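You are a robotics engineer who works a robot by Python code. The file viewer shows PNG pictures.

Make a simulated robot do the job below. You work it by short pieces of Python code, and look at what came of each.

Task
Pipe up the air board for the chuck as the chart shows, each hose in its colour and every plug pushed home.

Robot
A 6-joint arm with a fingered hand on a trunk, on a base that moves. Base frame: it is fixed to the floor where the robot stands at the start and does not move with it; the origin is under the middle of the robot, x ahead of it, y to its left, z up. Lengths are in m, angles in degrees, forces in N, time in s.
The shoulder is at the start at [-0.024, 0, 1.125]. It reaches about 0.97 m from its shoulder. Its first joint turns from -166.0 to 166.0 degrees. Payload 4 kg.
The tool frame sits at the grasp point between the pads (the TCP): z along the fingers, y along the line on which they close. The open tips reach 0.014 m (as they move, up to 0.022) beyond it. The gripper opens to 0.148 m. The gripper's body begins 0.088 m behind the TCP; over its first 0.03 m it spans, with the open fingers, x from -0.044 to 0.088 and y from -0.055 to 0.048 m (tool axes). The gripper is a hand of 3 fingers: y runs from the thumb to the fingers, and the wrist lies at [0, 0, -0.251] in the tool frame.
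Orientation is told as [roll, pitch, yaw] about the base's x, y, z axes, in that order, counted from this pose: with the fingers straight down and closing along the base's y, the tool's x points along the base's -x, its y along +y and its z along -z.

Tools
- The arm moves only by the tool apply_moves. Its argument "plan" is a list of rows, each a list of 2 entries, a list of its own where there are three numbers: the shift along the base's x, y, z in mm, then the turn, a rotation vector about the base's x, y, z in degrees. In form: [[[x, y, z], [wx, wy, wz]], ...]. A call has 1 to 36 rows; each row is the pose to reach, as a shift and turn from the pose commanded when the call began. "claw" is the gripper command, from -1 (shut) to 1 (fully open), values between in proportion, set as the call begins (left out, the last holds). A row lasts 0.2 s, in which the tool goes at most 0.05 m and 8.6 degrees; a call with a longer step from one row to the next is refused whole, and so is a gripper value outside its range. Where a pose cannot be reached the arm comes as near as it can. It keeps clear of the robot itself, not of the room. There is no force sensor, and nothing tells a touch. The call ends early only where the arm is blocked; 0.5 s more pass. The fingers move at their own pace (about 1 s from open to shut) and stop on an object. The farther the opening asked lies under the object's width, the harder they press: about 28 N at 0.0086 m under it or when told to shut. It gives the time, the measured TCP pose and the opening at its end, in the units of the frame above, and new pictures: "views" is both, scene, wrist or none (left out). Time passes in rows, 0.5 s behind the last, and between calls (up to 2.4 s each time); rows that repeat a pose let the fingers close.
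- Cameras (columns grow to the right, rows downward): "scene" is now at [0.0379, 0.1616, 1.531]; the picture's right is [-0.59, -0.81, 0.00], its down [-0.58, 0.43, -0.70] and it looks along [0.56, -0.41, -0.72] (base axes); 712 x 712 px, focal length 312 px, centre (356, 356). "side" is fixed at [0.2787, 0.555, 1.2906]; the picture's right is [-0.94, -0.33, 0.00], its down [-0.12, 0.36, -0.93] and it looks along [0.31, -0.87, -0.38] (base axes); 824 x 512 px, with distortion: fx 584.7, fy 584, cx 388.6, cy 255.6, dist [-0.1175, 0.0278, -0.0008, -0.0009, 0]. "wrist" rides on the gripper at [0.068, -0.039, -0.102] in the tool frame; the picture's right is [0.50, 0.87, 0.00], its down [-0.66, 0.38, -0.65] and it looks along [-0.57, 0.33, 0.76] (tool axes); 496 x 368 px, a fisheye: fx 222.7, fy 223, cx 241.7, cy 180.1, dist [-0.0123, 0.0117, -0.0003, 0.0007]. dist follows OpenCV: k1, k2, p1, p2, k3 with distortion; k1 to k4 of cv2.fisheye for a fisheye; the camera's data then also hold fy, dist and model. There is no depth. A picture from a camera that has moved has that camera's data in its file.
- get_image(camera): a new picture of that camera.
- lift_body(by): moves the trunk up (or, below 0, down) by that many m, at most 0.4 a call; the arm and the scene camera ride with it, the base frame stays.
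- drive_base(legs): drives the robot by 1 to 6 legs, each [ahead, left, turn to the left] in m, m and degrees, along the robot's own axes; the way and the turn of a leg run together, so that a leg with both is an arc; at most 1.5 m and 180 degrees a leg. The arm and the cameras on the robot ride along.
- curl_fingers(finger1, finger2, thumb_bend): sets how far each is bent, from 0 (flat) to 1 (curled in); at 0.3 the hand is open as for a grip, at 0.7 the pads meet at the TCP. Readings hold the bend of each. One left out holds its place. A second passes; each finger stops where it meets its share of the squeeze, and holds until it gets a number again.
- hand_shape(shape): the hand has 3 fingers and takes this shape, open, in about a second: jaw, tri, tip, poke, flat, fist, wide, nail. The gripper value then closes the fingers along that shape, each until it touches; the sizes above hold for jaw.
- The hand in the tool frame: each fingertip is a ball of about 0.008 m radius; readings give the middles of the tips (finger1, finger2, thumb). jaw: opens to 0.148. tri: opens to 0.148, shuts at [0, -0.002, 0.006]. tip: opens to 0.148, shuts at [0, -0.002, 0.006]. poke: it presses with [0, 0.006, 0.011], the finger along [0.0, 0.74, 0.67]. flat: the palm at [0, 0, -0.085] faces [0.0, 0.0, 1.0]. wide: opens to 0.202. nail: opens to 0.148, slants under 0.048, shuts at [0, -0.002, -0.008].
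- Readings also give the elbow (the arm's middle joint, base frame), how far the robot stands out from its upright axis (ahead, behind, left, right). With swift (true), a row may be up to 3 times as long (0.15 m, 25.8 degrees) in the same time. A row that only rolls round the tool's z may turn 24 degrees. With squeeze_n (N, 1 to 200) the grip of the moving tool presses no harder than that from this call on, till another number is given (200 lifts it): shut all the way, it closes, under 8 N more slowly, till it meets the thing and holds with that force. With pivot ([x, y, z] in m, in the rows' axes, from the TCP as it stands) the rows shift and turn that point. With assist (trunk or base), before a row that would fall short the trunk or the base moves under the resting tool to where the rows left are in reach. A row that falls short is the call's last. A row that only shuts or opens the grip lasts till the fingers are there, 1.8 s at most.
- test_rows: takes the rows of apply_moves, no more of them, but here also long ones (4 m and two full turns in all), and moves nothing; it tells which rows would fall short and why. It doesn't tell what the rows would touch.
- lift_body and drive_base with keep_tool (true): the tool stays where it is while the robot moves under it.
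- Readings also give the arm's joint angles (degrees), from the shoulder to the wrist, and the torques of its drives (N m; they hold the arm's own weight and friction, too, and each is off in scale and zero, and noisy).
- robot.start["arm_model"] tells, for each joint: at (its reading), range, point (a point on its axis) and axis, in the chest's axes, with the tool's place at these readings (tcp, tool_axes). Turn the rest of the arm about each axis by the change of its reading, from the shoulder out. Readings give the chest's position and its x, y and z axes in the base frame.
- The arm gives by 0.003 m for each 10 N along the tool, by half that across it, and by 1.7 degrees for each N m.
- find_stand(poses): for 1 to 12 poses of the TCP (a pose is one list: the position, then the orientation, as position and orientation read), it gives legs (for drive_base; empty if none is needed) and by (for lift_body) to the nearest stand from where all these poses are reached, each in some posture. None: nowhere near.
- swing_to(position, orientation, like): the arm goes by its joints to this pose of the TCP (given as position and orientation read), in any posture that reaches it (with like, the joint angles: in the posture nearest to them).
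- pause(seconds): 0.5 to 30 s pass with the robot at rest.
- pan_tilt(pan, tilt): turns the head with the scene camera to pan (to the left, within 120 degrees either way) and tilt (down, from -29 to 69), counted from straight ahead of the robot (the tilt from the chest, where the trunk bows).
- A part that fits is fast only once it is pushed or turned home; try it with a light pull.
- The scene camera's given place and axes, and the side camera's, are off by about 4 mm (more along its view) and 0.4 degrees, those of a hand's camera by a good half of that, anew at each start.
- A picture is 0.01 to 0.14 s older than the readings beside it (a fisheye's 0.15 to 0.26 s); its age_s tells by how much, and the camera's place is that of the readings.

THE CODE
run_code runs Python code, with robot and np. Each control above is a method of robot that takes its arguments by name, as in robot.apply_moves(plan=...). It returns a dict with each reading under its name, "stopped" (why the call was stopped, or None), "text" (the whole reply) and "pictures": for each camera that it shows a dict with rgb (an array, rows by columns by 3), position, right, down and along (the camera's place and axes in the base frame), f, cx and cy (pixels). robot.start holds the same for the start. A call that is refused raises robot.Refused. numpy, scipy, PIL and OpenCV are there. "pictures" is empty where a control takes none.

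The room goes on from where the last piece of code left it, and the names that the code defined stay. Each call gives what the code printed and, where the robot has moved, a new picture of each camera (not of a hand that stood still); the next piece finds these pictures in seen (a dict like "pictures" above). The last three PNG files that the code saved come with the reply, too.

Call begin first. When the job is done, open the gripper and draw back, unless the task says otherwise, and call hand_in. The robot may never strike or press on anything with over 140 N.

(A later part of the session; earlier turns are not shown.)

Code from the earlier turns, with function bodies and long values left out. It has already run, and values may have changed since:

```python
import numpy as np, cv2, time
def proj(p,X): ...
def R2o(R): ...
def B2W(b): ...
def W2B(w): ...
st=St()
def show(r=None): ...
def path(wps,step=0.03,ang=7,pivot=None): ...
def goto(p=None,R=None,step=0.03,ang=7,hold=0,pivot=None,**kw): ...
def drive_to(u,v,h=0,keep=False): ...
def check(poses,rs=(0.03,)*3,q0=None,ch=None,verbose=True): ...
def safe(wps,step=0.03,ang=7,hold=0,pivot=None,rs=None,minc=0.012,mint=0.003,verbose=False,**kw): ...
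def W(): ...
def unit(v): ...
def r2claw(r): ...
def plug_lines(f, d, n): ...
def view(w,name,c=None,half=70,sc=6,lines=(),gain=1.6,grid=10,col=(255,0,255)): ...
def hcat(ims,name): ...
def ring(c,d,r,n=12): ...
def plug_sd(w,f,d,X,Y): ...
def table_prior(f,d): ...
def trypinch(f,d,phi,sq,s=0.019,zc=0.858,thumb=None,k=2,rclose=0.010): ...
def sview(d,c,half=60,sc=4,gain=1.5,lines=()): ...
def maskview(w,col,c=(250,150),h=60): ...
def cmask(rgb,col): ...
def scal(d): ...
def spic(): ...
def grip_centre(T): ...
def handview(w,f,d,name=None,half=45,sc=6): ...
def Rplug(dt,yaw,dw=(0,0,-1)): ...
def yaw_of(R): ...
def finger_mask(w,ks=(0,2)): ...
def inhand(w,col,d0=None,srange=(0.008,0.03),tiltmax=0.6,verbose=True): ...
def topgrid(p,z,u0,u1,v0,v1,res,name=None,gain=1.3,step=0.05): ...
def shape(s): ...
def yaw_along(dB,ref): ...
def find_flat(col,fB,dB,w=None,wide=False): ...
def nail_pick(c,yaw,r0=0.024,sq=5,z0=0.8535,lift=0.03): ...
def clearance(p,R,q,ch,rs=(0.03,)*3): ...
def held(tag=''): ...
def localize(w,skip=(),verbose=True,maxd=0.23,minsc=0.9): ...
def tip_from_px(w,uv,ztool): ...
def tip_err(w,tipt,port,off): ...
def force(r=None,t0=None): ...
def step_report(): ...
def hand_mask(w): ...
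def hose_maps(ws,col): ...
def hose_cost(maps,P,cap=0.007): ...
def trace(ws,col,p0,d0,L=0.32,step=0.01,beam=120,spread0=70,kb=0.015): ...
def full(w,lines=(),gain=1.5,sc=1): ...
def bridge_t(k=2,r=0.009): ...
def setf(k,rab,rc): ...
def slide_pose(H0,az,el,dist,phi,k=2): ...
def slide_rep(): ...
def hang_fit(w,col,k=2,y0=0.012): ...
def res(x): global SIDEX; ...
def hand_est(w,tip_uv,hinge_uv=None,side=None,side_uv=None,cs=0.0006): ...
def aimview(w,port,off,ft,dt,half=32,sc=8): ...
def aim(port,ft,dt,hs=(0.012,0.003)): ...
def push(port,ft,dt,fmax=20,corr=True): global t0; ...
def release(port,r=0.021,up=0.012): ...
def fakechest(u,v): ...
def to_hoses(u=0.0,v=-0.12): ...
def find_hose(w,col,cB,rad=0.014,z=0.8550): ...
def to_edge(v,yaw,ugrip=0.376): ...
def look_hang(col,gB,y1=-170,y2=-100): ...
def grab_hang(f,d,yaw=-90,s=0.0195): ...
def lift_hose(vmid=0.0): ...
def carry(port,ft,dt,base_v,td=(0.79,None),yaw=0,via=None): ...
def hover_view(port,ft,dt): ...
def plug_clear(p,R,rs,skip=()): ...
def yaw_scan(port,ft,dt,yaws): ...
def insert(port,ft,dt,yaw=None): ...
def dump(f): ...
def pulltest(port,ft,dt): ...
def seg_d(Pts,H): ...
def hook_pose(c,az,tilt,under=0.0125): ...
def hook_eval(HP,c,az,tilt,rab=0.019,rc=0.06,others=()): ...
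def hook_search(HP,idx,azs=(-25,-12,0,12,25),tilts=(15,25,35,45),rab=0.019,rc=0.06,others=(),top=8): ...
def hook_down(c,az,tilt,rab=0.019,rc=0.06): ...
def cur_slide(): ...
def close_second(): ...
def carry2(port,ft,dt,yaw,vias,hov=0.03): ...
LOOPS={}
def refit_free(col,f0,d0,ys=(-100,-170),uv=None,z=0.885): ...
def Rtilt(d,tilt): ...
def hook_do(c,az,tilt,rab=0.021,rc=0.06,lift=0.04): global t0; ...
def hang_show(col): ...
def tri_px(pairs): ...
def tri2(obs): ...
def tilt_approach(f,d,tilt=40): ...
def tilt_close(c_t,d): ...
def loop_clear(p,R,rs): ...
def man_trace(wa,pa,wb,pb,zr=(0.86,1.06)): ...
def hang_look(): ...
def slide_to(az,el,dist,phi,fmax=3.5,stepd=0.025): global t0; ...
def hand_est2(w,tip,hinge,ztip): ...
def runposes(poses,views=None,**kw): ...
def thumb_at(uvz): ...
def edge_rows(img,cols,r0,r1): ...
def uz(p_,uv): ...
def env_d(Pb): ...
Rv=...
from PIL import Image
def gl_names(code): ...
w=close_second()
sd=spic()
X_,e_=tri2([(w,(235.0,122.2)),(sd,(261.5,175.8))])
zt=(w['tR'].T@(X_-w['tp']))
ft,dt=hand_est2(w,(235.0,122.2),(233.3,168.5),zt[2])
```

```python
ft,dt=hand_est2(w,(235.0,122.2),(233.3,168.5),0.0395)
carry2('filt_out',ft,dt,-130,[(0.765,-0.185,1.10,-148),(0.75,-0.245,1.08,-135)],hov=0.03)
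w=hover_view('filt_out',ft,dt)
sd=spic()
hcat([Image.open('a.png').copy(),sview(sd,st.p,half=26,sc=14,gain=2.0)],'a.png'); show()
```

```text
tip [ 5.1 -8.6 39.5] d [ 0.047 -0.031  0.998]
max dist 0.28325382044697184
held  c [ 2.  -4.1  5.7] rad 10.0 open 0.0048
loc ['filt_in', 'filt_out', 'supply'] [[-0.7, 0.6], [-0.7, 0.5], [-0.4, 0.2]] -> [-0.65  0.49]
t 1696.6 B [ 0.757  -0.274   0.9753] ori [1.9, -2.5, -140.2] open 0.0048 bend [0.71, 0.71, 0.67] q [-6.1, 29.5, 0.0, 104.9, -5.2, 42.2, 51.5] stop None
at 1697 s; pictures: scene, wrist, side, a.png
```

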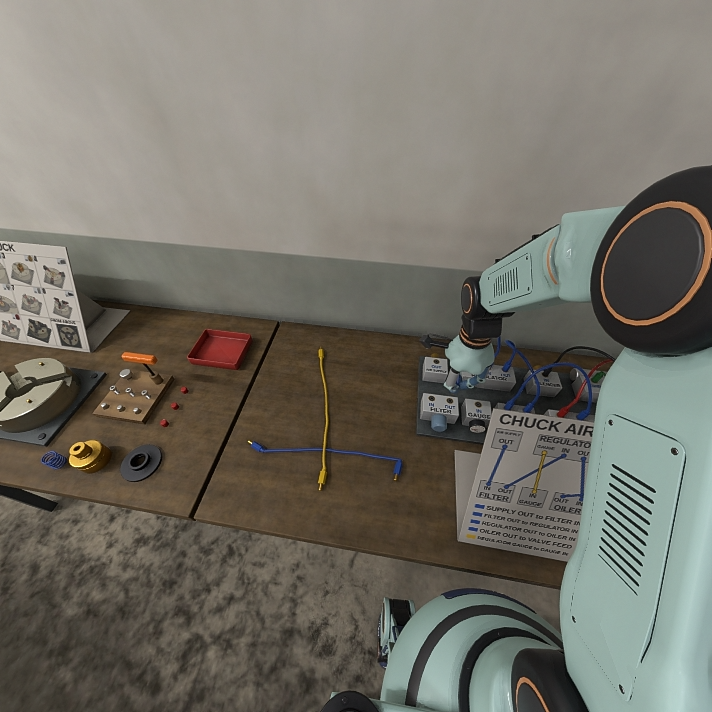

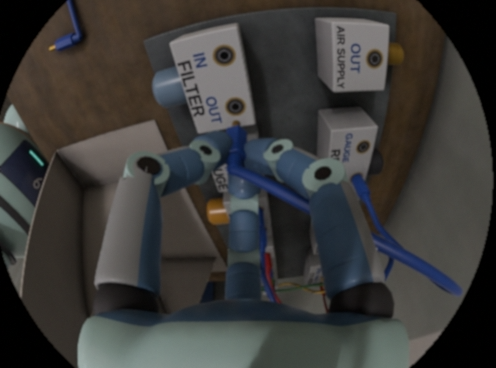

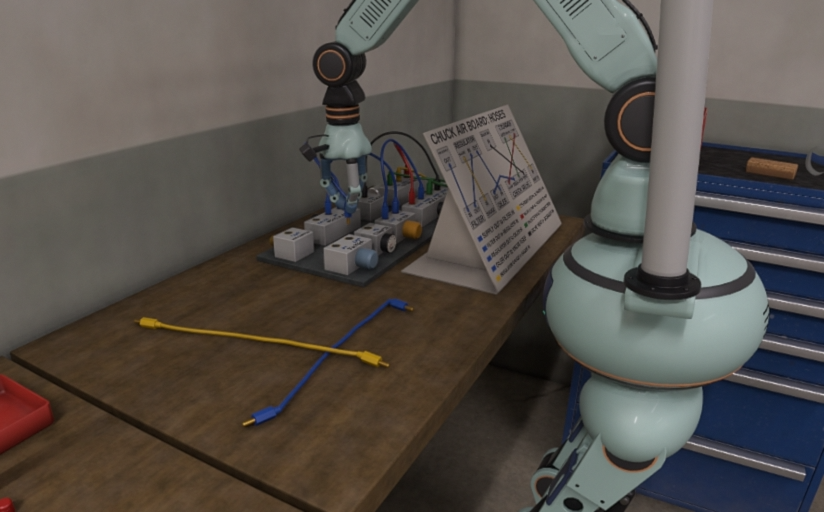

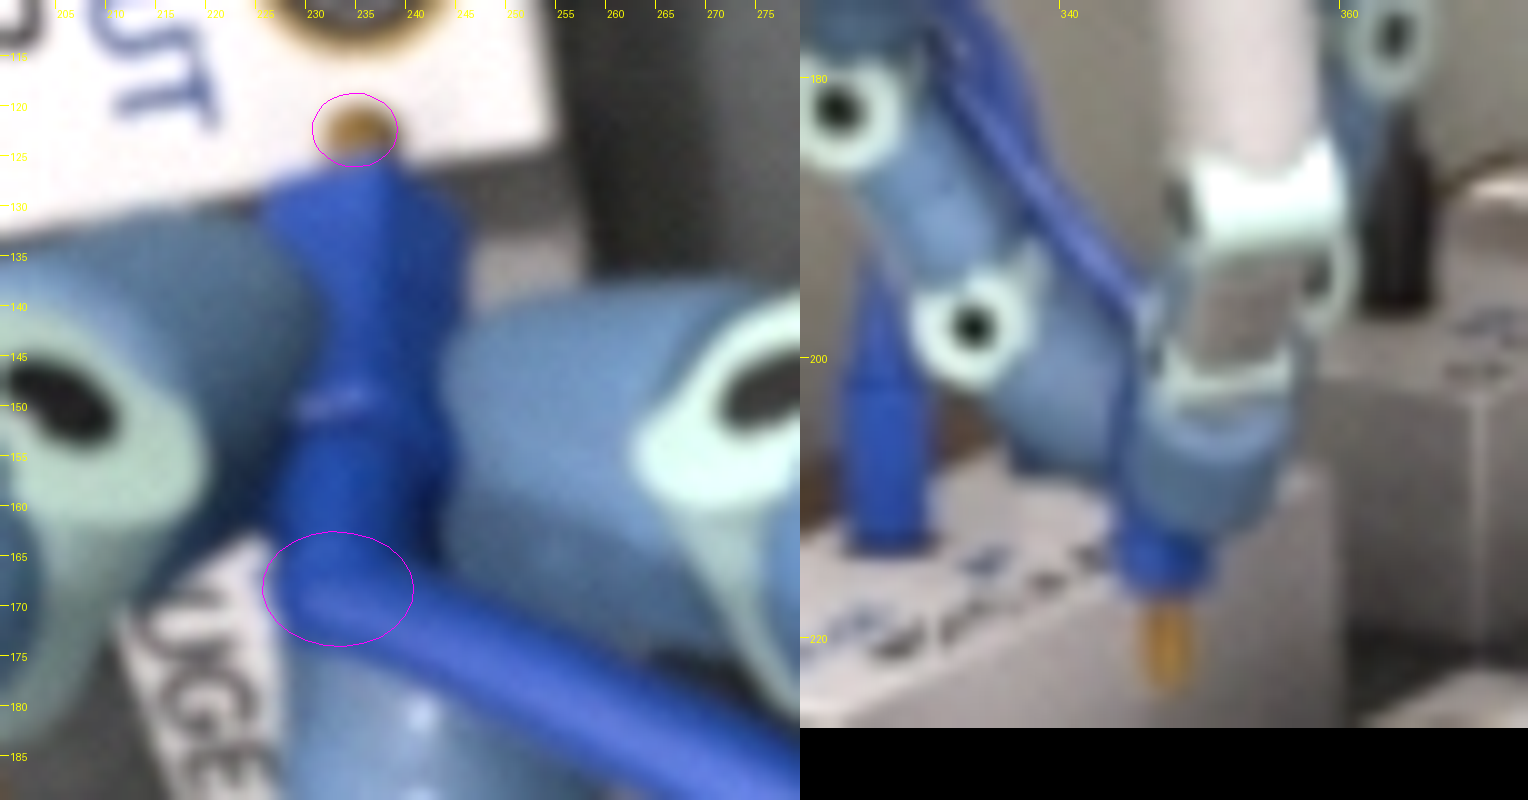

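```python
X_,e_=tri2([(w,(235.5,123.2)),(sd,(347.8,223.3))]); zt=(w['tR'].T@(X_-w['tp'])); print(e_, zt*1000)
ft,dt=hand_est2(w,(235.5,123.2),(233.5,168.3),float(np.clip(zt[2],0.038,0.042)))
```

```text
[[0.3, -0.4], [0.2, -0.1]] [ 5.1786 -8.0336 39.0794]
tip [ 4.8 -8.  39.1] d [ 0.029 -0.016  0.999]
at 1697 s; pictures: none, as the robot has not moved
```

```python
ok=insert('filt_out',ft,dt,-130); print(ok); show()
```

```text
held  c [ 2.  -4.1  5.7] rad 10.0 open 0.0048
loc ['filt_in', 'filt_out', 'supply'] [[-0.0, 0.3], [-0.1, -0.0], [0.6, 0.0]] -> [0.08 0.15]
err [ 0.9  0.3 29.5]
loc ['filt_in', 'filt_out', 'supply', 'reg_g'] [[0.4, 0.6], [0.4, 0.6], [0.7, 0.4], [0.8, 0.3]] -> [0.49 0.58]
err [-0.   0.1 11.2]
loc ['filt_in', 'supply', 'reg_g'] [[-1.0, 0.4], [-0.9, 0.1], [-0.8, 0.1]] -> [-0.98  0.34]
err [ 0.1 -0.8  3.1]
push depth:F 0.0:-1(0,-0) 1.7:-1(0,-0) 3.5:2(-0,-0) 5.3:3(-0,0) 7.1:3(-1,1) 9.6:5(-2,2) 10.2:8(-3,2) 9.4:11(-2,2) 11.4:12(-2,1) 14.8:11(-2,2) 15.7:11(-2,1) 16.1:18(-4,1) 16.0:20(-2,0)
held  c [ 4.5 -5.3  5. ] rad 10.7 open 0.0056
pull depth:F 15.5:7 15.3:4 15.2:1 15.0:-1 14.6:-6 13.1:-9 14.3:10 13.8:0 HOLDS
True
t 1716.3 B [ 0.7547 -0.2757  0.9416] ori [0.9, -1.6, -140.1] open 0.0269 bend [0.63, 0.63, 0.63] q [-5.1, 33.0, 0.0, 105.9, -3.6, 37.8, 49.5] stop None
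at 1716 s; pictures: scene, wrist, side, a.png
```

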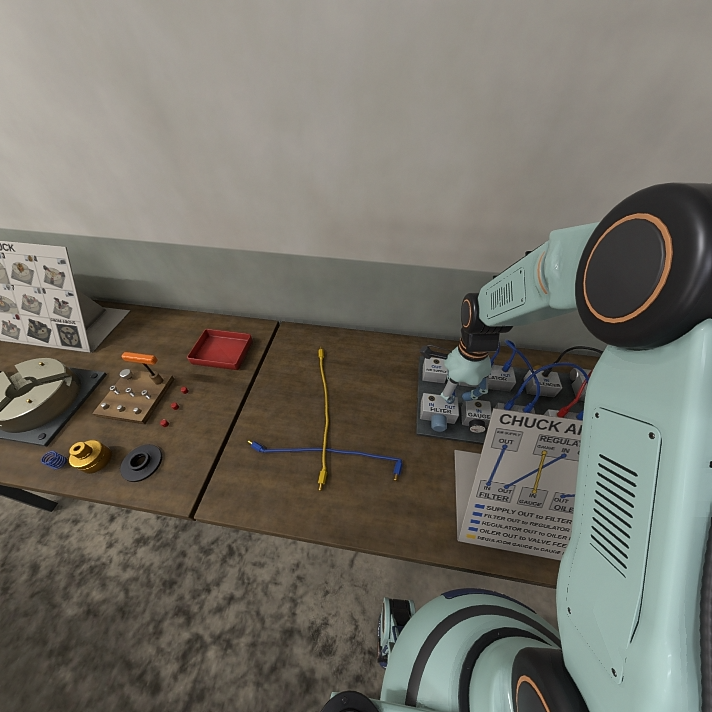

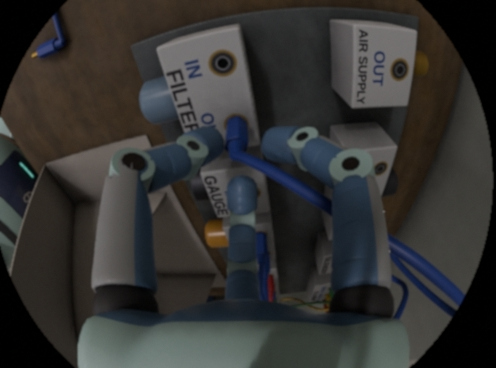

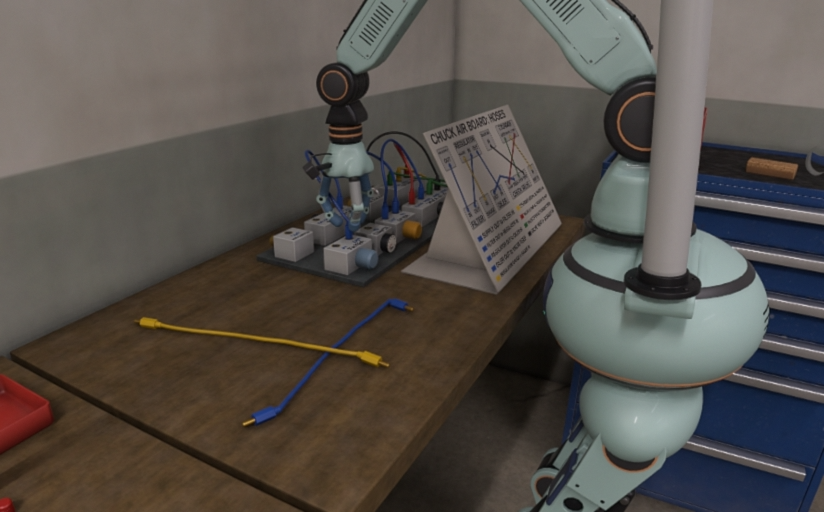

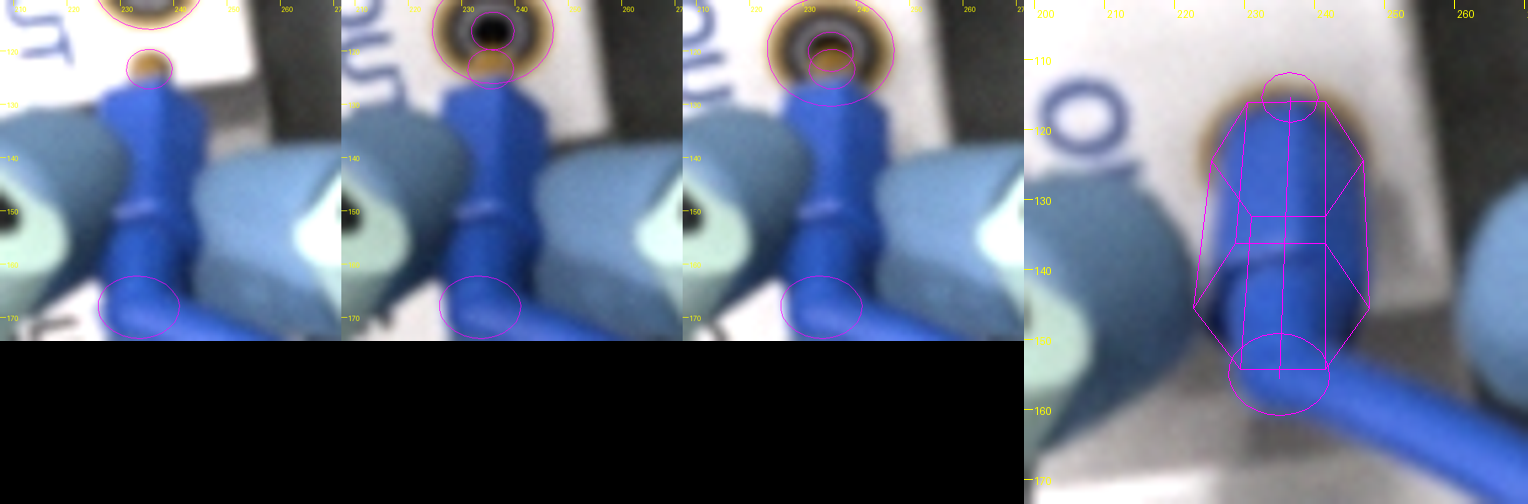

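```python
goto(claw=r2claw(0.03),hold=2)
pB=W2B(st.cp)
safe([(B2W([pB[0]-0.003,pB[1]+0.003,1.00]),st.cR),(B2W([pB[0]-0.01,pB[1]+0.02,1.08]),Rv(-130)),(B2W([0.78,-0.27,1.14]),Rv(-130))],step=0.015)
safe([(B2W([0.80,-0.29,1.14]),Rv(-160))],claw=0.6,hold=3,rs=(0.07,)*3); wb=W()
safe([(B2W([0.80,-0.29,1.14]),Rv(-40))],hold=3,rs=(0.07,)*3); wa=W()
sd=spic()
g_=B2W([0.82,-0.34,0.98])
hcat([view(wa,None,c=proj(wa,g_),half=90,sc=4,gain=1.8),view(wb,None,c=proj(wb,g_),half=90,sc=4,gain=1.8)],'a.png')
sview(sd,g_,half=70,sc=6).save('b.png')
```

```text
at 1727 s; pictures: scene, wrist, side, a.png, b.png
```

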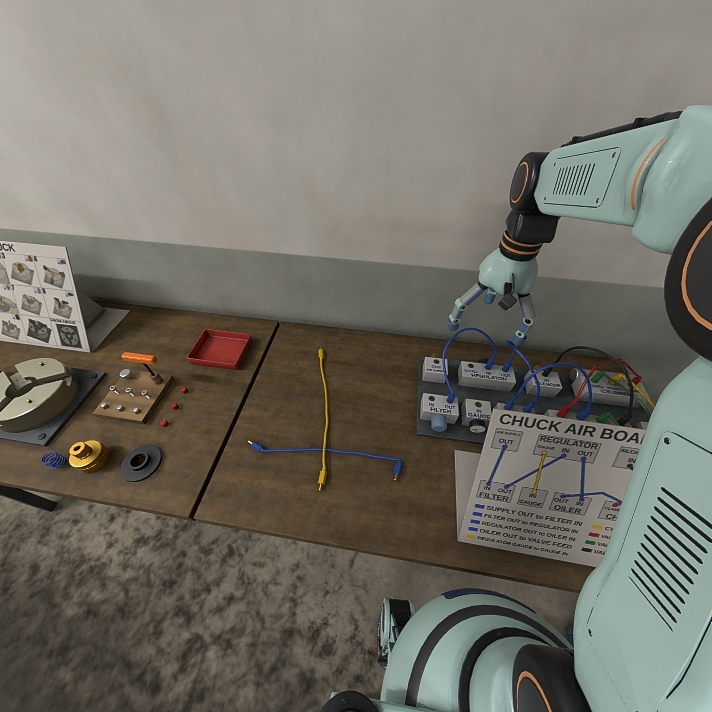

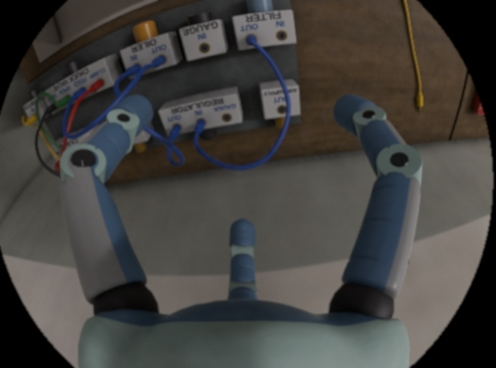

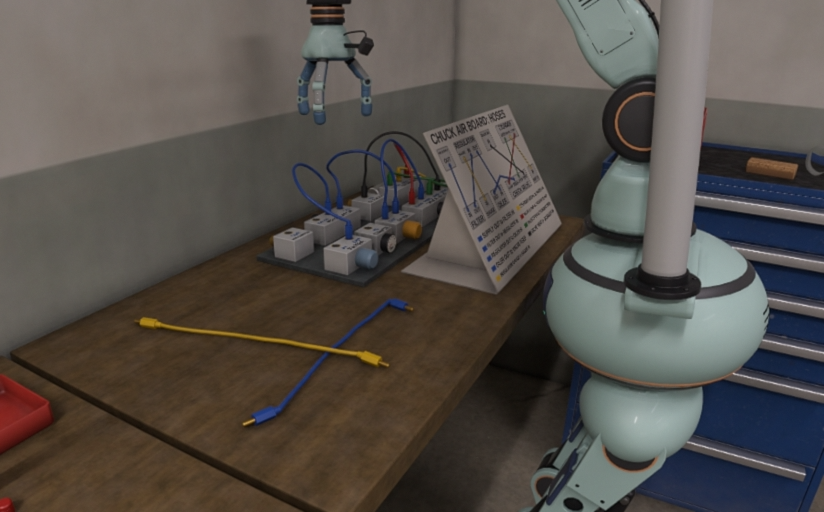

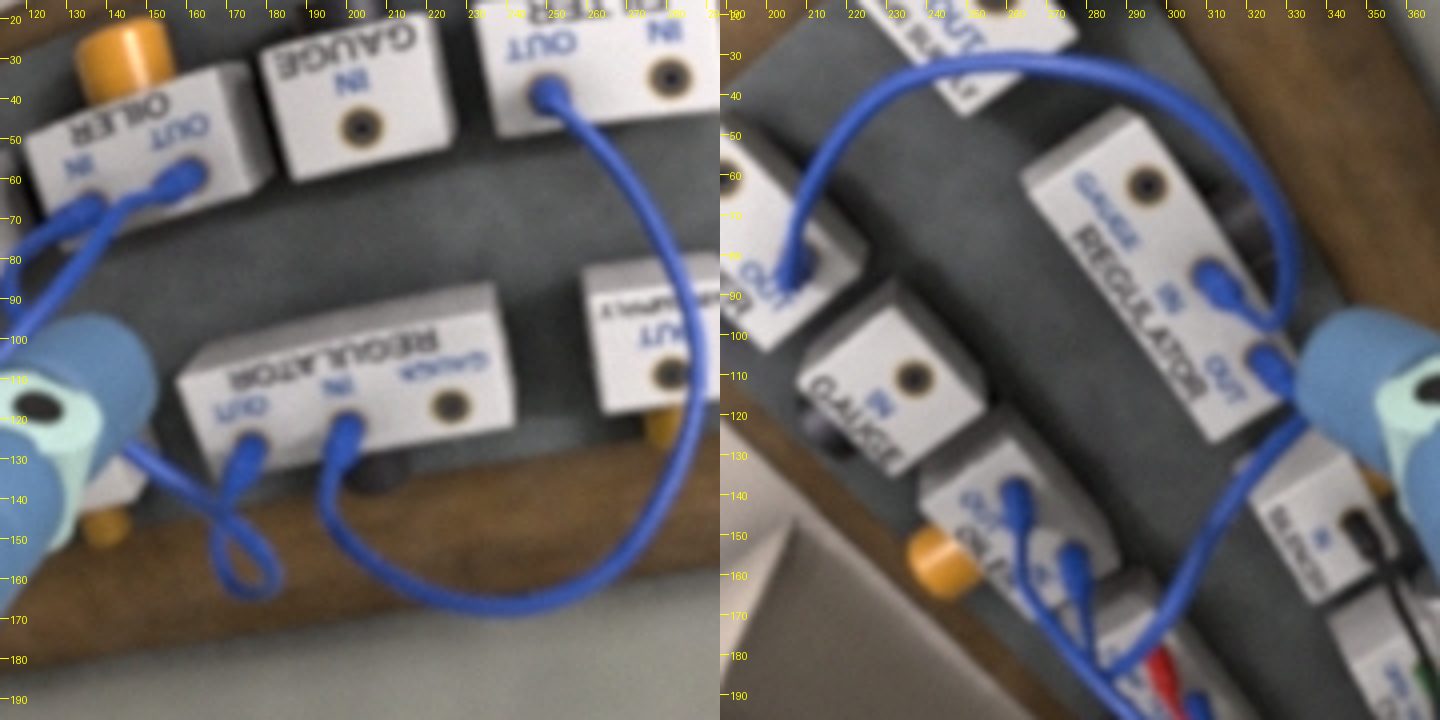

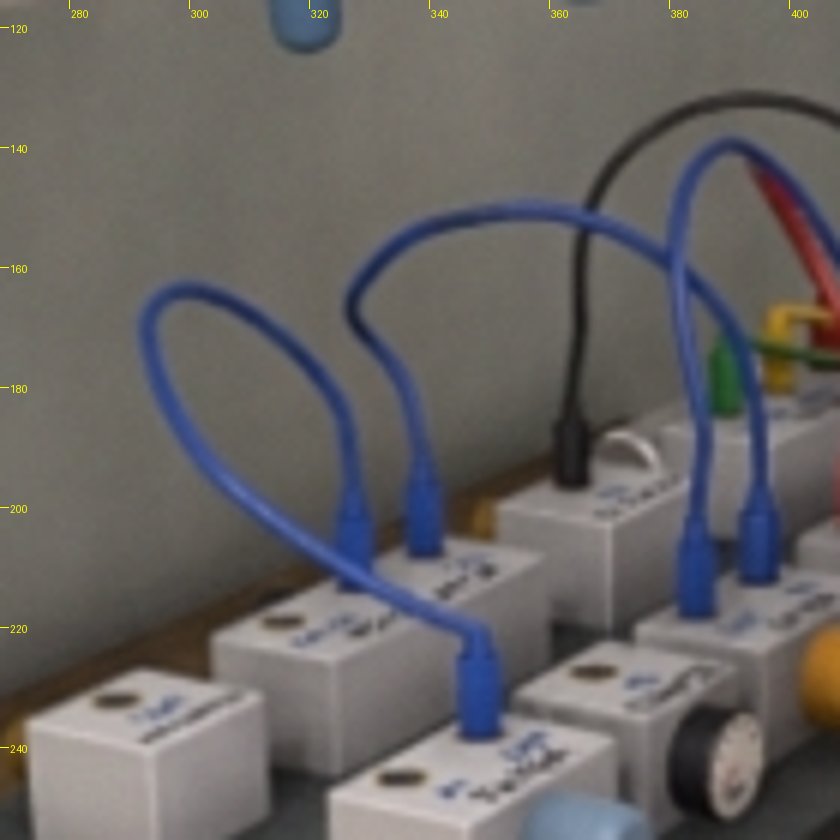

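```python
pa_=[(196,145),(201,154),(212,162),(225,166),(240,167),(255,164),(268,157),(279,143),(286,126),(288,108),(285,88),(277,68),(265,52),(253,41)]
Da=man_trace(wa,pa_,wb,[(318,93),(325,98),(329,90),(330,78),(325,63),(315,50),(300,40),(282,33.5),(262,31.5),(243,33),(227,40),(216,52),(209,66),(205,86)],zr=(0.935,1.06))
print()
Db=man_trace(wa,pa_,sd,[(327,197),(325,183),(319,174),(310,166.5),(300,163.5),(295,165),(293,171),(296,183),(303,193),(315,204),(330,213),(348,221)],zr=(0.935,1.06))
print({k_:np.shape(v_) for k_,v_ in LOOPS.items()}); print(np.round([W2B(x_) for x_ in LOOPS['blue1'][::3]],3)); dump(loop_clear)
```

```text
[ 0.8757 -0.3678  0.9755] 0.97
[ 0.8741 -0.3556  1.004 ] 3.18
[ 0.8733 -0.338   1.027 ] 0.02
[ 0.8883 -0.3258  1.0185] 0.03
[ 0.8909 -0.3071  1.0215] 0.13
[ 0.888  -0.2879  1.0235] 0.12
[ 0.8799 -0.2711  1.024 ] 0.06
[ 0.8671 -0.2557  1.0165] 0.1
[ 0.8516 -0.2442  1.005 ] 0.01
[ 0.8356 -0.2376  0.9885] 0.06
[ 0.815  -0.2365  0.971 ] 0.02
[ 0.7961 -0.2393  0.935 ] 0.44
[ 0.7709 -0.2528  0.938 ] 0.01
[ 0.7539 -0.2659  0.935 ] 0.79

[ 0.8769 -0.3685  0.9735] 0.02
[ 0.8823 -0.3599  0.991 ] 0.07
[ 0.8869 -0.3436  1.0075] 0.07
[ 0.924  -0.3364  0.97  ] 0.01
[ 0.8875 -0.3064  1.026 ] 0.01
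[ 0.8948 -0.2883  1.0145] 0.02
[ 0.8774 -0.2712  1.0275] 0.0
[ 0.8664 -0.2558  1.0175] 0.02
[ 0.8519 -0.2442  1.0045] 0.0
[ 0.8341 -0.2382  0.992 ] 0.04
[ 0.7964 -0.2448  1.0265] 0.01
[ 0.7893 -0.2429  0.964 ] 0.02
[ 0.7688 -0.2538  0.9515] 0.09
[ 0.7533 -0.2661  0.941 ] 0.09
{'green': (32, 3), 'yellow1': (15, 3), 'red': (31, 3), 'black': (8, 3), 'blue1': (8, 3)}
[[ 0.753 -0.447  0.942]
 [ 0.785 -0.425  1.045]
 [ 0.872 -0.41   1.   ]]

 hand_spheres + NULL rs ()1 =>H, p H None None <build_slice> None 3 <build_slice> <build_tuple> <binary_subscr> R T <binary_op @> <binary_op +> =>Pw 
 LOOPS items + NULL|self ()0 <get_iter> k v <swap> <build_map> <swap> <get_iter> <for_iter to L2> <unpack_sequenc> =>k, v k round + NULL float + NULL seg_d + NULL Pw, v ()2 H None None <build_slice> 3 <build_tuple> <binary_subscr> <binary_op -> 0.003 <binary_op -> min + NULL|self ()0 1000 <binary_op *> ()1 ()1 <map_add> <jump_backward to L1> <end_for> <swap> =>v =>k <return_value> 
 <swap> 
 <swap> =>v =>k <reraise>
at 1727 s; pictures: none, as the robot has not moved
```

```python
LOOPS['blueD']=np.array([B2W(x_) for x_ in [(0.873,-0.3705,0.941),(0.876,-0.368,0.974),(0.882,-0.360,0.991),(0.886,-0.343,1.009),(0.888,-0.326,1.019),(0.889,-0.307,1.024),(0.887,-0.288,1.025),(0.879,-0.271,1.025),(0.867,-0.256,1.017),(0.852,-0.244,1.005),(0.835,-0.238,0.990),(0.814,-0.237,0.974),(0.790,-0.243,0.960),(0.769,-0.254,0.950),(0.753,-0.268,0.941)]])
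safe([(B2W([0.78,-0.20,1.17]),Rv(-90))],rs=(0.07,)*3)
drive_to(0.265,-0.08,0)
sp=robot.get_image(camera='scene')['pictures']['scene']
dump(yaw_along); dump(nail_pick); dump(find_flat)
safe([(B2W([0.86,0.08,0.98]),Rv(-170))],rs=(0.07,)*3,hold=3)
w=W()
hcat([topgrid(w,0.855,0.74,1.0,-0.02,0.22,0.0004,step=0.02)],'a.png'); show()
```

```text
base (array([ 0.2666, -0.0783]), -0.09999999999999964) None chest [ 0.2327 -0.0801  1.1706] [0.562, 0.26, 0.333, 0.26]

 np degrees + NULL|self np arctan2 + NULL|self dB 1 <binary_subscr> dB 0 <binary_subscr> ()2 ()1 =>a, a 180 np round + NULL|self ref, a <binary_op -> 180 <binary_op /> ()1 <binary_op *> <binary_op +> <return_value>

 Rv + NULL yaw ()1 =>R np array + NULL|self c 0 <binary_subscr> c 1 <binary_subscr> z0 <build_list> ()1 R np array + NULL|self <build_list> (0, -0.004125, 0) <list_extend> ()1 <binary_op @> <binary_op -> =>p 
 safe + NULL p <build_list> (0, 0, 0.025) <list_extend> <binary_op +> R <build_tuple> <build_list> r2claw + NULL r0 ()1 1 -0.02 sq ('claw', 'hold', 'mint', 'squeeze_n') ()5 np array + NULL|self st r 'joint torques' <binary_subscr> ()1 =>t0 
 goto + NULL p, R 0.006 1 ('step', 'hold') ()4 print + NULL 'down dz %.1f' st p st cp <binary_op -> 2 <binary_subscr> 1000 <binary_op *> <binary_op %> tipsB + NULL ()0 None None <build_slice> 2 <build_tuple> <binary_subscr> np array + NULL|self st r 'joint torques' <binary_subscr> ()1 t0 <binary_op -> ()3 
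 goto + NULL -1 2 ('claw', 'hold') ()2 print + NULL 'shut' st r 'fingertips' <binary_subscr> st r 'opening' <binary_subscr> ()3 
 goto + NULL st cp 0 0 lift <build_list> <binary_op +> 0.008 1 ('step', 'hold') ()3 print + NULL 'lift' st r 'fingertips' <binary_subscr> st r 'opening' <binary_subscr> ()3 <return_const None>

 w <copy> <to_bool> <pop_jump_if_tr to L1> W + NULL ()0 =>w B2W + NULL fB 0 <binary_subscr> fB 1 <binary_subscr> 0.8565 <build_list> ()1 =>f0 B2W + NULL unit + NULL dB 0 <binary_subscr> dB 1 <binary_subscr> 0 <build_list> ()1 ()1 =>d0 
 fit_plug + NULL w <build_list> col, f0 d0 table_prior ((3.0, 14), (1.2, 7), (0.7, 5)) ('iters',) ()6 <unpack_sequenc> =>f, d =>e 
 print + NULL 'flat plug' W2B + NULL f ()1 W2B + NULL d ()1 'e %.2f' e <binary_op %> ()4 view + NULL w None proj + NULL w, f d 0.01 <binary_op *> <binary_op -> ()2 60 4 plug_lines + NULL f, d UP ()3 ('c', 'half', 'sc', 'lines') ()6 st =>pv f, d <build_tuple> <return_value>
t 1736.1 B [0.8599 0.0804 0.9784] ori [0.1, 0.0, -179.7] open 0.1185 bend [0.38, 0.38, 0.39] q [-15.2, 45.3, 0.0, 73.5, -1.2, 57.3, 95.3] stop None
at 1736 s; pictures: scene, wrist, side, a.png
```

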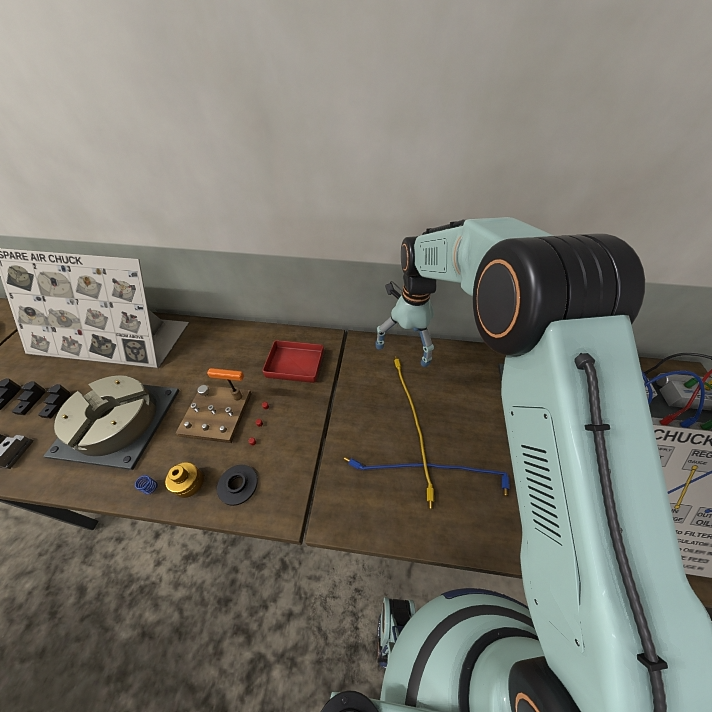

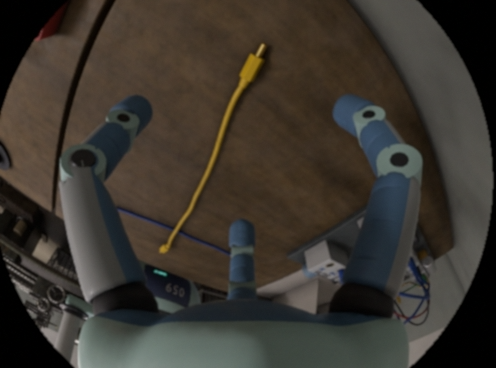

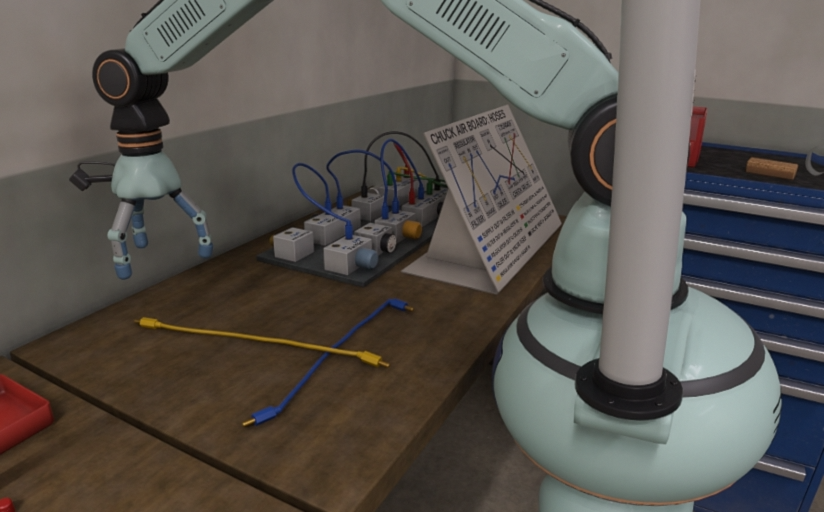

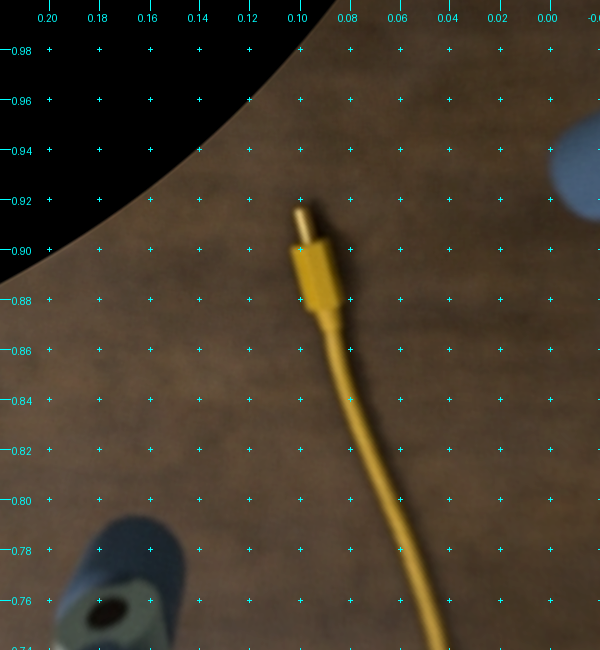

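```python
safe([(B2W([0.852,0.084,0.895]),Rv(-166))],rs=(0.07,)*3,hold=1)
shape('nail'); goto(claw=0.2,hold=3); w=W()
pf,pd=find_flat('yellow',(0.902,0.096),(0.97,0.25),w)[:2]
hc,hd=find_hose(w,'yellow',W2B(pf-pd*0.052))
print(W2B(hc),W2B(hd),yaw_along(W2B(hd),-166))
nail_pick(hc,yaw_along(W2B(hd),-166),r0=0.022,z0=0.854,lift=0.05)
held(); show()
```

```text
flat plug [0.9049 0.0963 0.857 ] [ 0.9676  0.2523 -0.0091] e 0.22
hose [0.8544 0.0831 0.855 ] [-0.9728 -0.2318  0.    ] width 7.7
[0.8544 0.0831 0.855 ] [-0.9728 -0.2318  0.    ] -166.5962519475315
down dz -1.2 [0.8604 0.8608 0.8604] [-0.18 -0.26  0.06 -0.09  0.    0.   -0.01]
shut [[0.007, 0.0049, -0.0087], [-0.0067, 0.0054, -0.0057], [-0.0001, -0.0111, -0.0058]] 0.0
lift [[0.0063, 0.0062, -0.0085], [-0.0065, 0.0044, -0.0066], [0.0003, -0.0104, -0.0073]] 0.0
held  c [ 0.9 -1.3 -7.5] rad 9.5 open 0.0
t 1746.8 B [0.8554 0.0792 0.9036] ori [0.0, 0.0, -176.2] open 0.0 bend [0.74, 0.74, 0.63] q [-15.2, 51.1, 0.0, 76.1, -1.5, 49.0, 92.1] stop None
at 1747 s; pictures: scene, wrist, side
```

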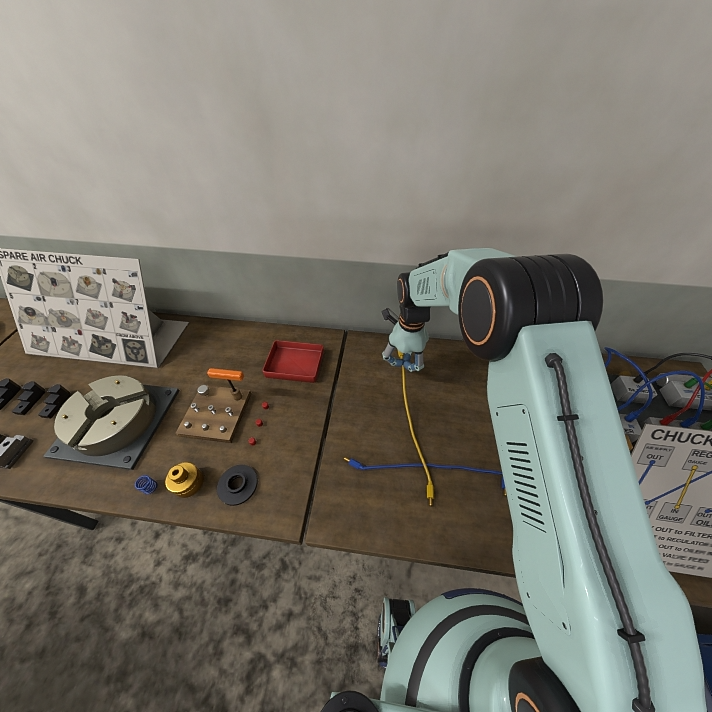

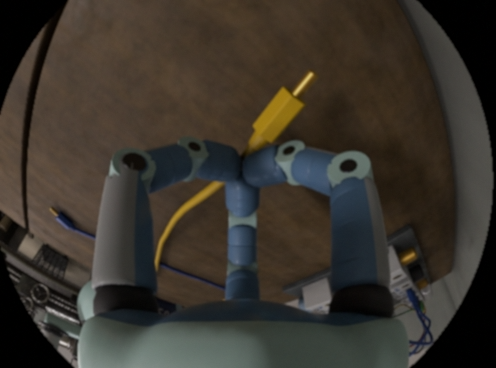

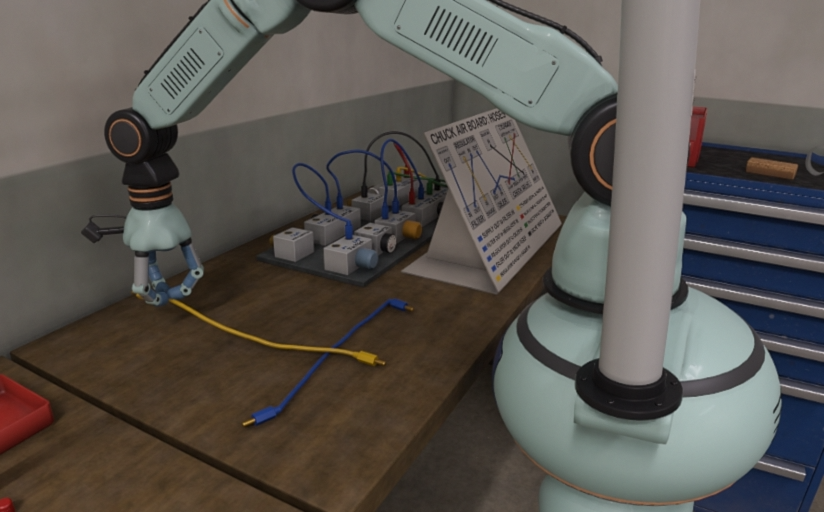

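```python
safe([(B2W([0.82,0.09,1.05]),Rv(-160)),(B2W([0.78,0.11,1.13]),Rv(-130))],step=0.015,ang=4,rs=(0.02,)*3)
held()
safe([(B2W([0.72,0.11,1.14]),Rv(-80)),(B2W([0.64,0.05,1.14]),Rv(-25))],step=0.015,ang=5,rs=(0.02,)*3,hold=2)
held(); show()
```

```text
held  c [ 0.9 -1.3 -7.5] rad 9.5 open 0.0
held  c [ 0.9 -1.3 -7.5] rad 9.5 open 0.0
t 1755.8 B [0.638  0.0533 1.1403] ori [0.0, 0.0, -34.8] open 0.0 bend [0.74, 0.74, 0.63] q [-20.1, 3.0, 0.0, 114.2, -1.6, 58.9, -44.6] stop None
at 1756 s; pictures: scene, wrist, side
```

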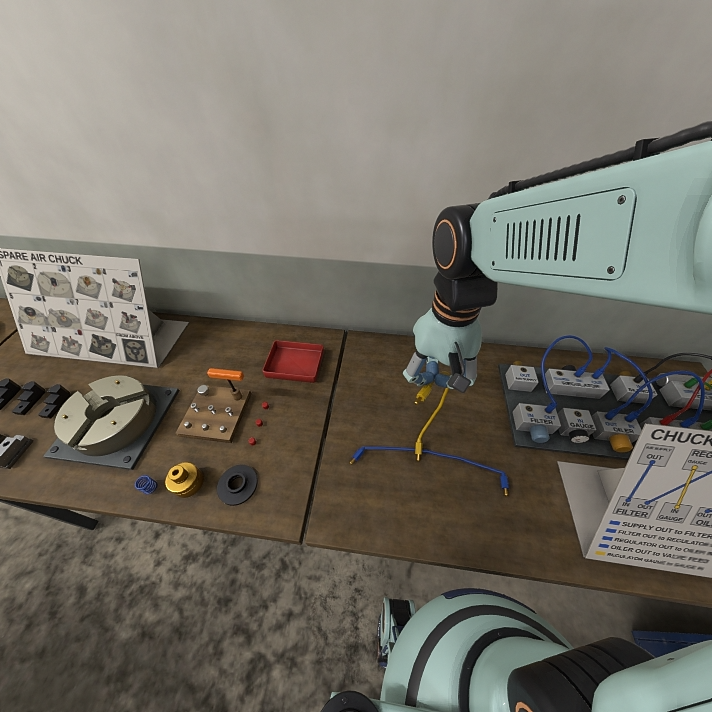

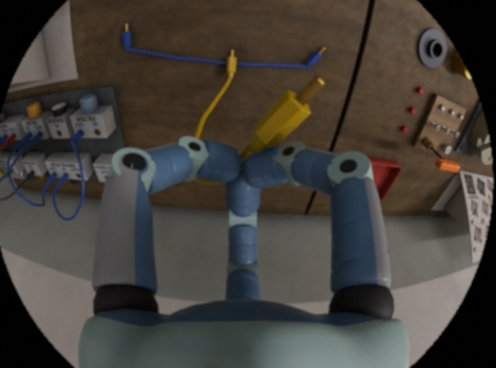

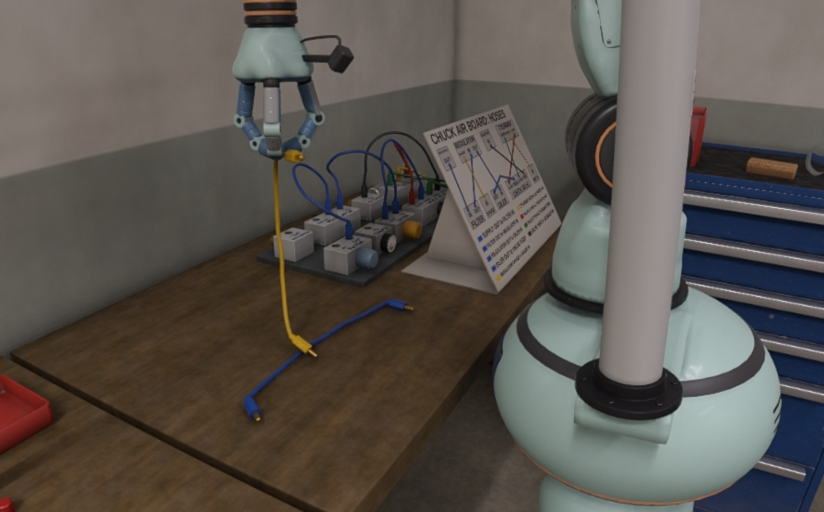

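```python
drive_to(0.0,-0.07,0,keep=True); show()
safe([(B2W([0.55,0.025,1.10]),Rv(-5)),(B2W([0.46,0.01,1.0]),Rv(0)),(B2W([0.41,0.0,0.93]),Rv(0))],step=0.015,ang=5,rs=(0.02,)*3)
held()
to_edge(0.0,0)
shape('jaw')
VW=[]
for yy in (-100,-170):
    safe([(B2W([0.355,0.0,0.885]),Rv(yy))],hold=3,rs=(0.082,)*3); VW.append(W())
g_=B2W([0.335,0.0,0.81])
sd=spic()
hcat([view(x_,None,c=proj(x_,g_),half=45,sc=7,gain=2.0,grid=5) for x_ in VW],'a.png')
```

```text
base (array([ 0.0009, -0.0665]), -0.1999999999999993) None chest [-0.0363 -0.0711  1.1702] [0.7, 0.26, 0.334, 0.26]
t 1761.7 B [0.6364 0.0496 1.1396] ori [-0.1, -0.1, -34.9] open 0.0 bend [0.74, 0.74, 0.63] q [-11.2, 45.0, 0.0, 46.6, -0.8, 84.5, -54.1] stop None
held  c [ 0.9 -1.3 -7.5] rad 9.5 open 0.0
at edge opening 0.0
at 1780 s; pictures: scene, wrist, side, a.png
```

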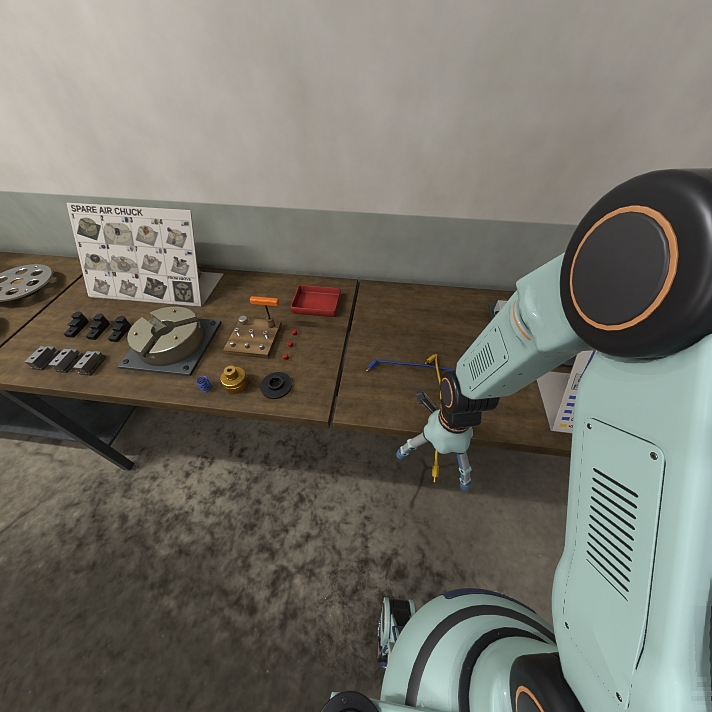

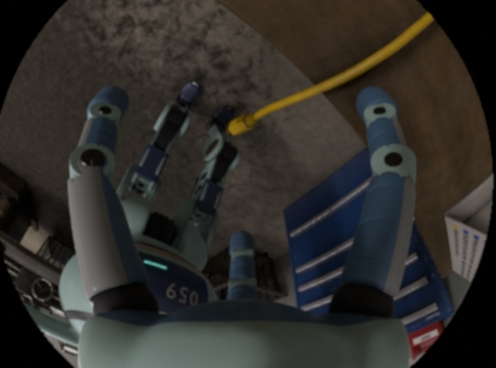

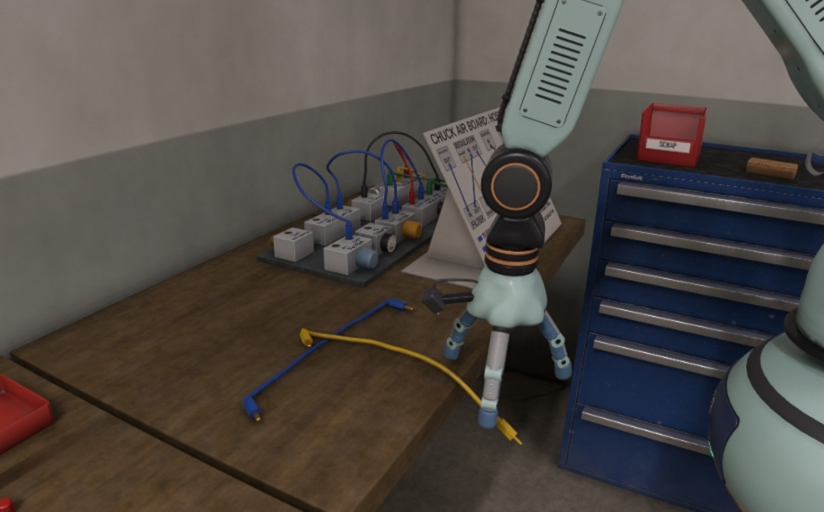

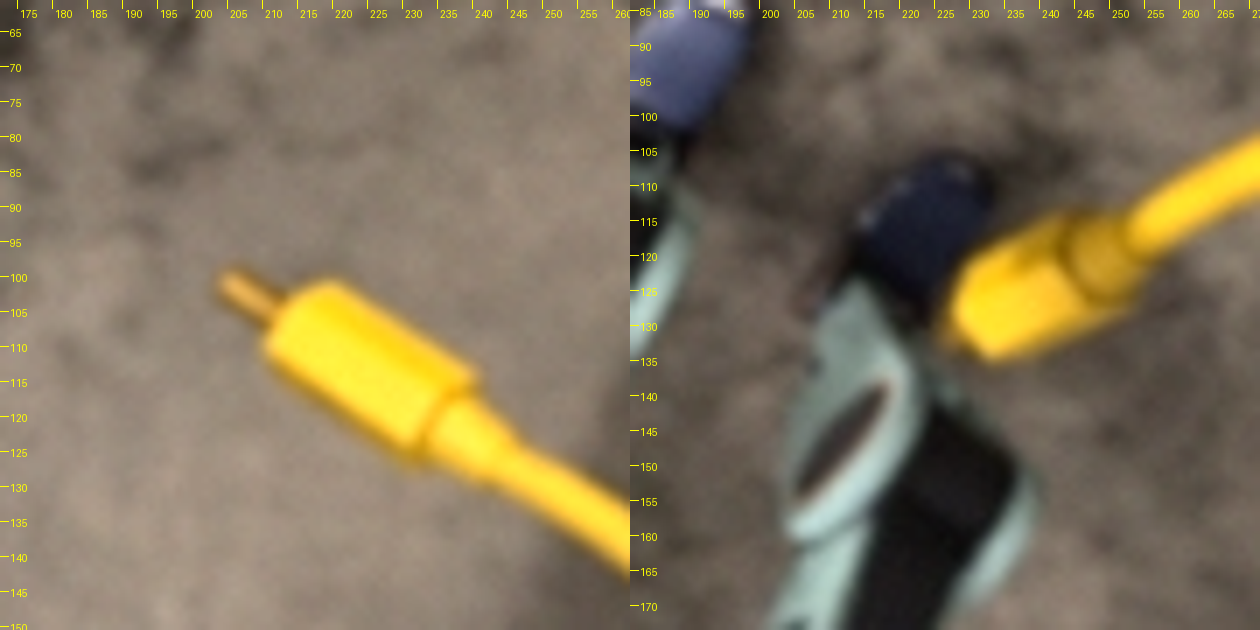

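```python
Tt,e1=tri2([(VW[0],(204.5,100.7)),(VW[1],(228.0,130.5))])
Hn,e2=tri2([(VW[0],(244.5,126.0)),(VW[1],(254.0,117.5))])
print(e1,e2,proj(sd,Tt),proj(sd,Hn))
pd=unit(Tt-Hn); pf=Tt-pd*0.0125
print(np.linalg.norm(Tt-Hn),W2B(pf),W2B(pd),np.degrees(np.arccos(-pd[2])))
for tl in (25,30,35):
    R_=Rtilt(pd,tl); c_=pf-pd*0.0195; p_=c_-R_@np.array([0,-0.002,0.005])
    print(tl,np.round(R2o(R_),1),{k_:np.round(v_,4) for k_,v_ in check(path([(p_+[0,0,0.07],R_),(p_,R_)]),rs=(0.023,)*3,verbose=False).items() if k_ in('table','ik','marg','dq')})
sview(sd,pf,half=40,sc=8,lines=plug_lines(Tt-pd*0.014,pd,B2W([0,1,0]))).save('a.png')
```

```text
[[0.1, -0.2], [0.1, 0.1]] [[-0.3, 0.5], [-0.3, -0.5]] [521.3578 445.3688] [494.1868 416.0589]
0.0526586511306609 [ 0.3308 -0.0092  0.7895] [-0.7556 -0.0376 -0.654 ] 49.155427289577766
25 [-25.    0.  -97.2] {'table': np.float64(0.012), 'ik': np.float64(0.0), 'dq': np.float64(13.0868), 'marg': np.float64(17.4097)}
30 [-30.    0.  -97.2] {'table': np.float64(0.0076), 'ik': np.float64(0.0), 'dq': np.float64(14.1134), 'marg': np.float64(17.6526)}
35 [-35.    0.  -97.2] {'table': np.float64(0.0038), 'ik': np.float64(0.0001), 'dq': np.float64(15.0769), 'marg': np.float64(17.8953)}
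at 1780 s; pictures: a.png
```

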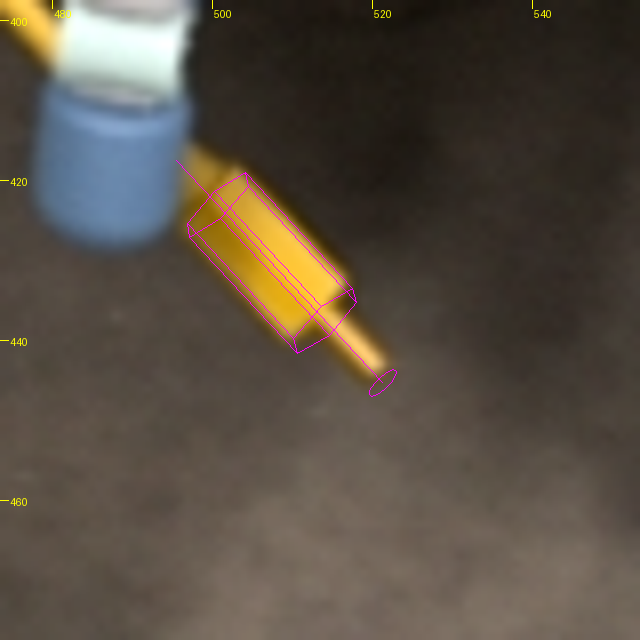

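```python
pf=Tt-pd*0.0165
w0,c_t=tilt_approach(pf,pd,33); show()
```

```text
centre in tool [-2.3 -0.5  5.3]
t 1787.0 B [ 0.3521 -0.0065  0.8095] ori [-32.3, -0.2, -97.9] open 0.0293 bend [0.62, 0.62, 0.62] q [-8.2, 54.6, 0.0, 100.5, 3.0, 53.0, 3.4] stop None
at 1787 s; pictures: scene, wrist, side, a.png
```

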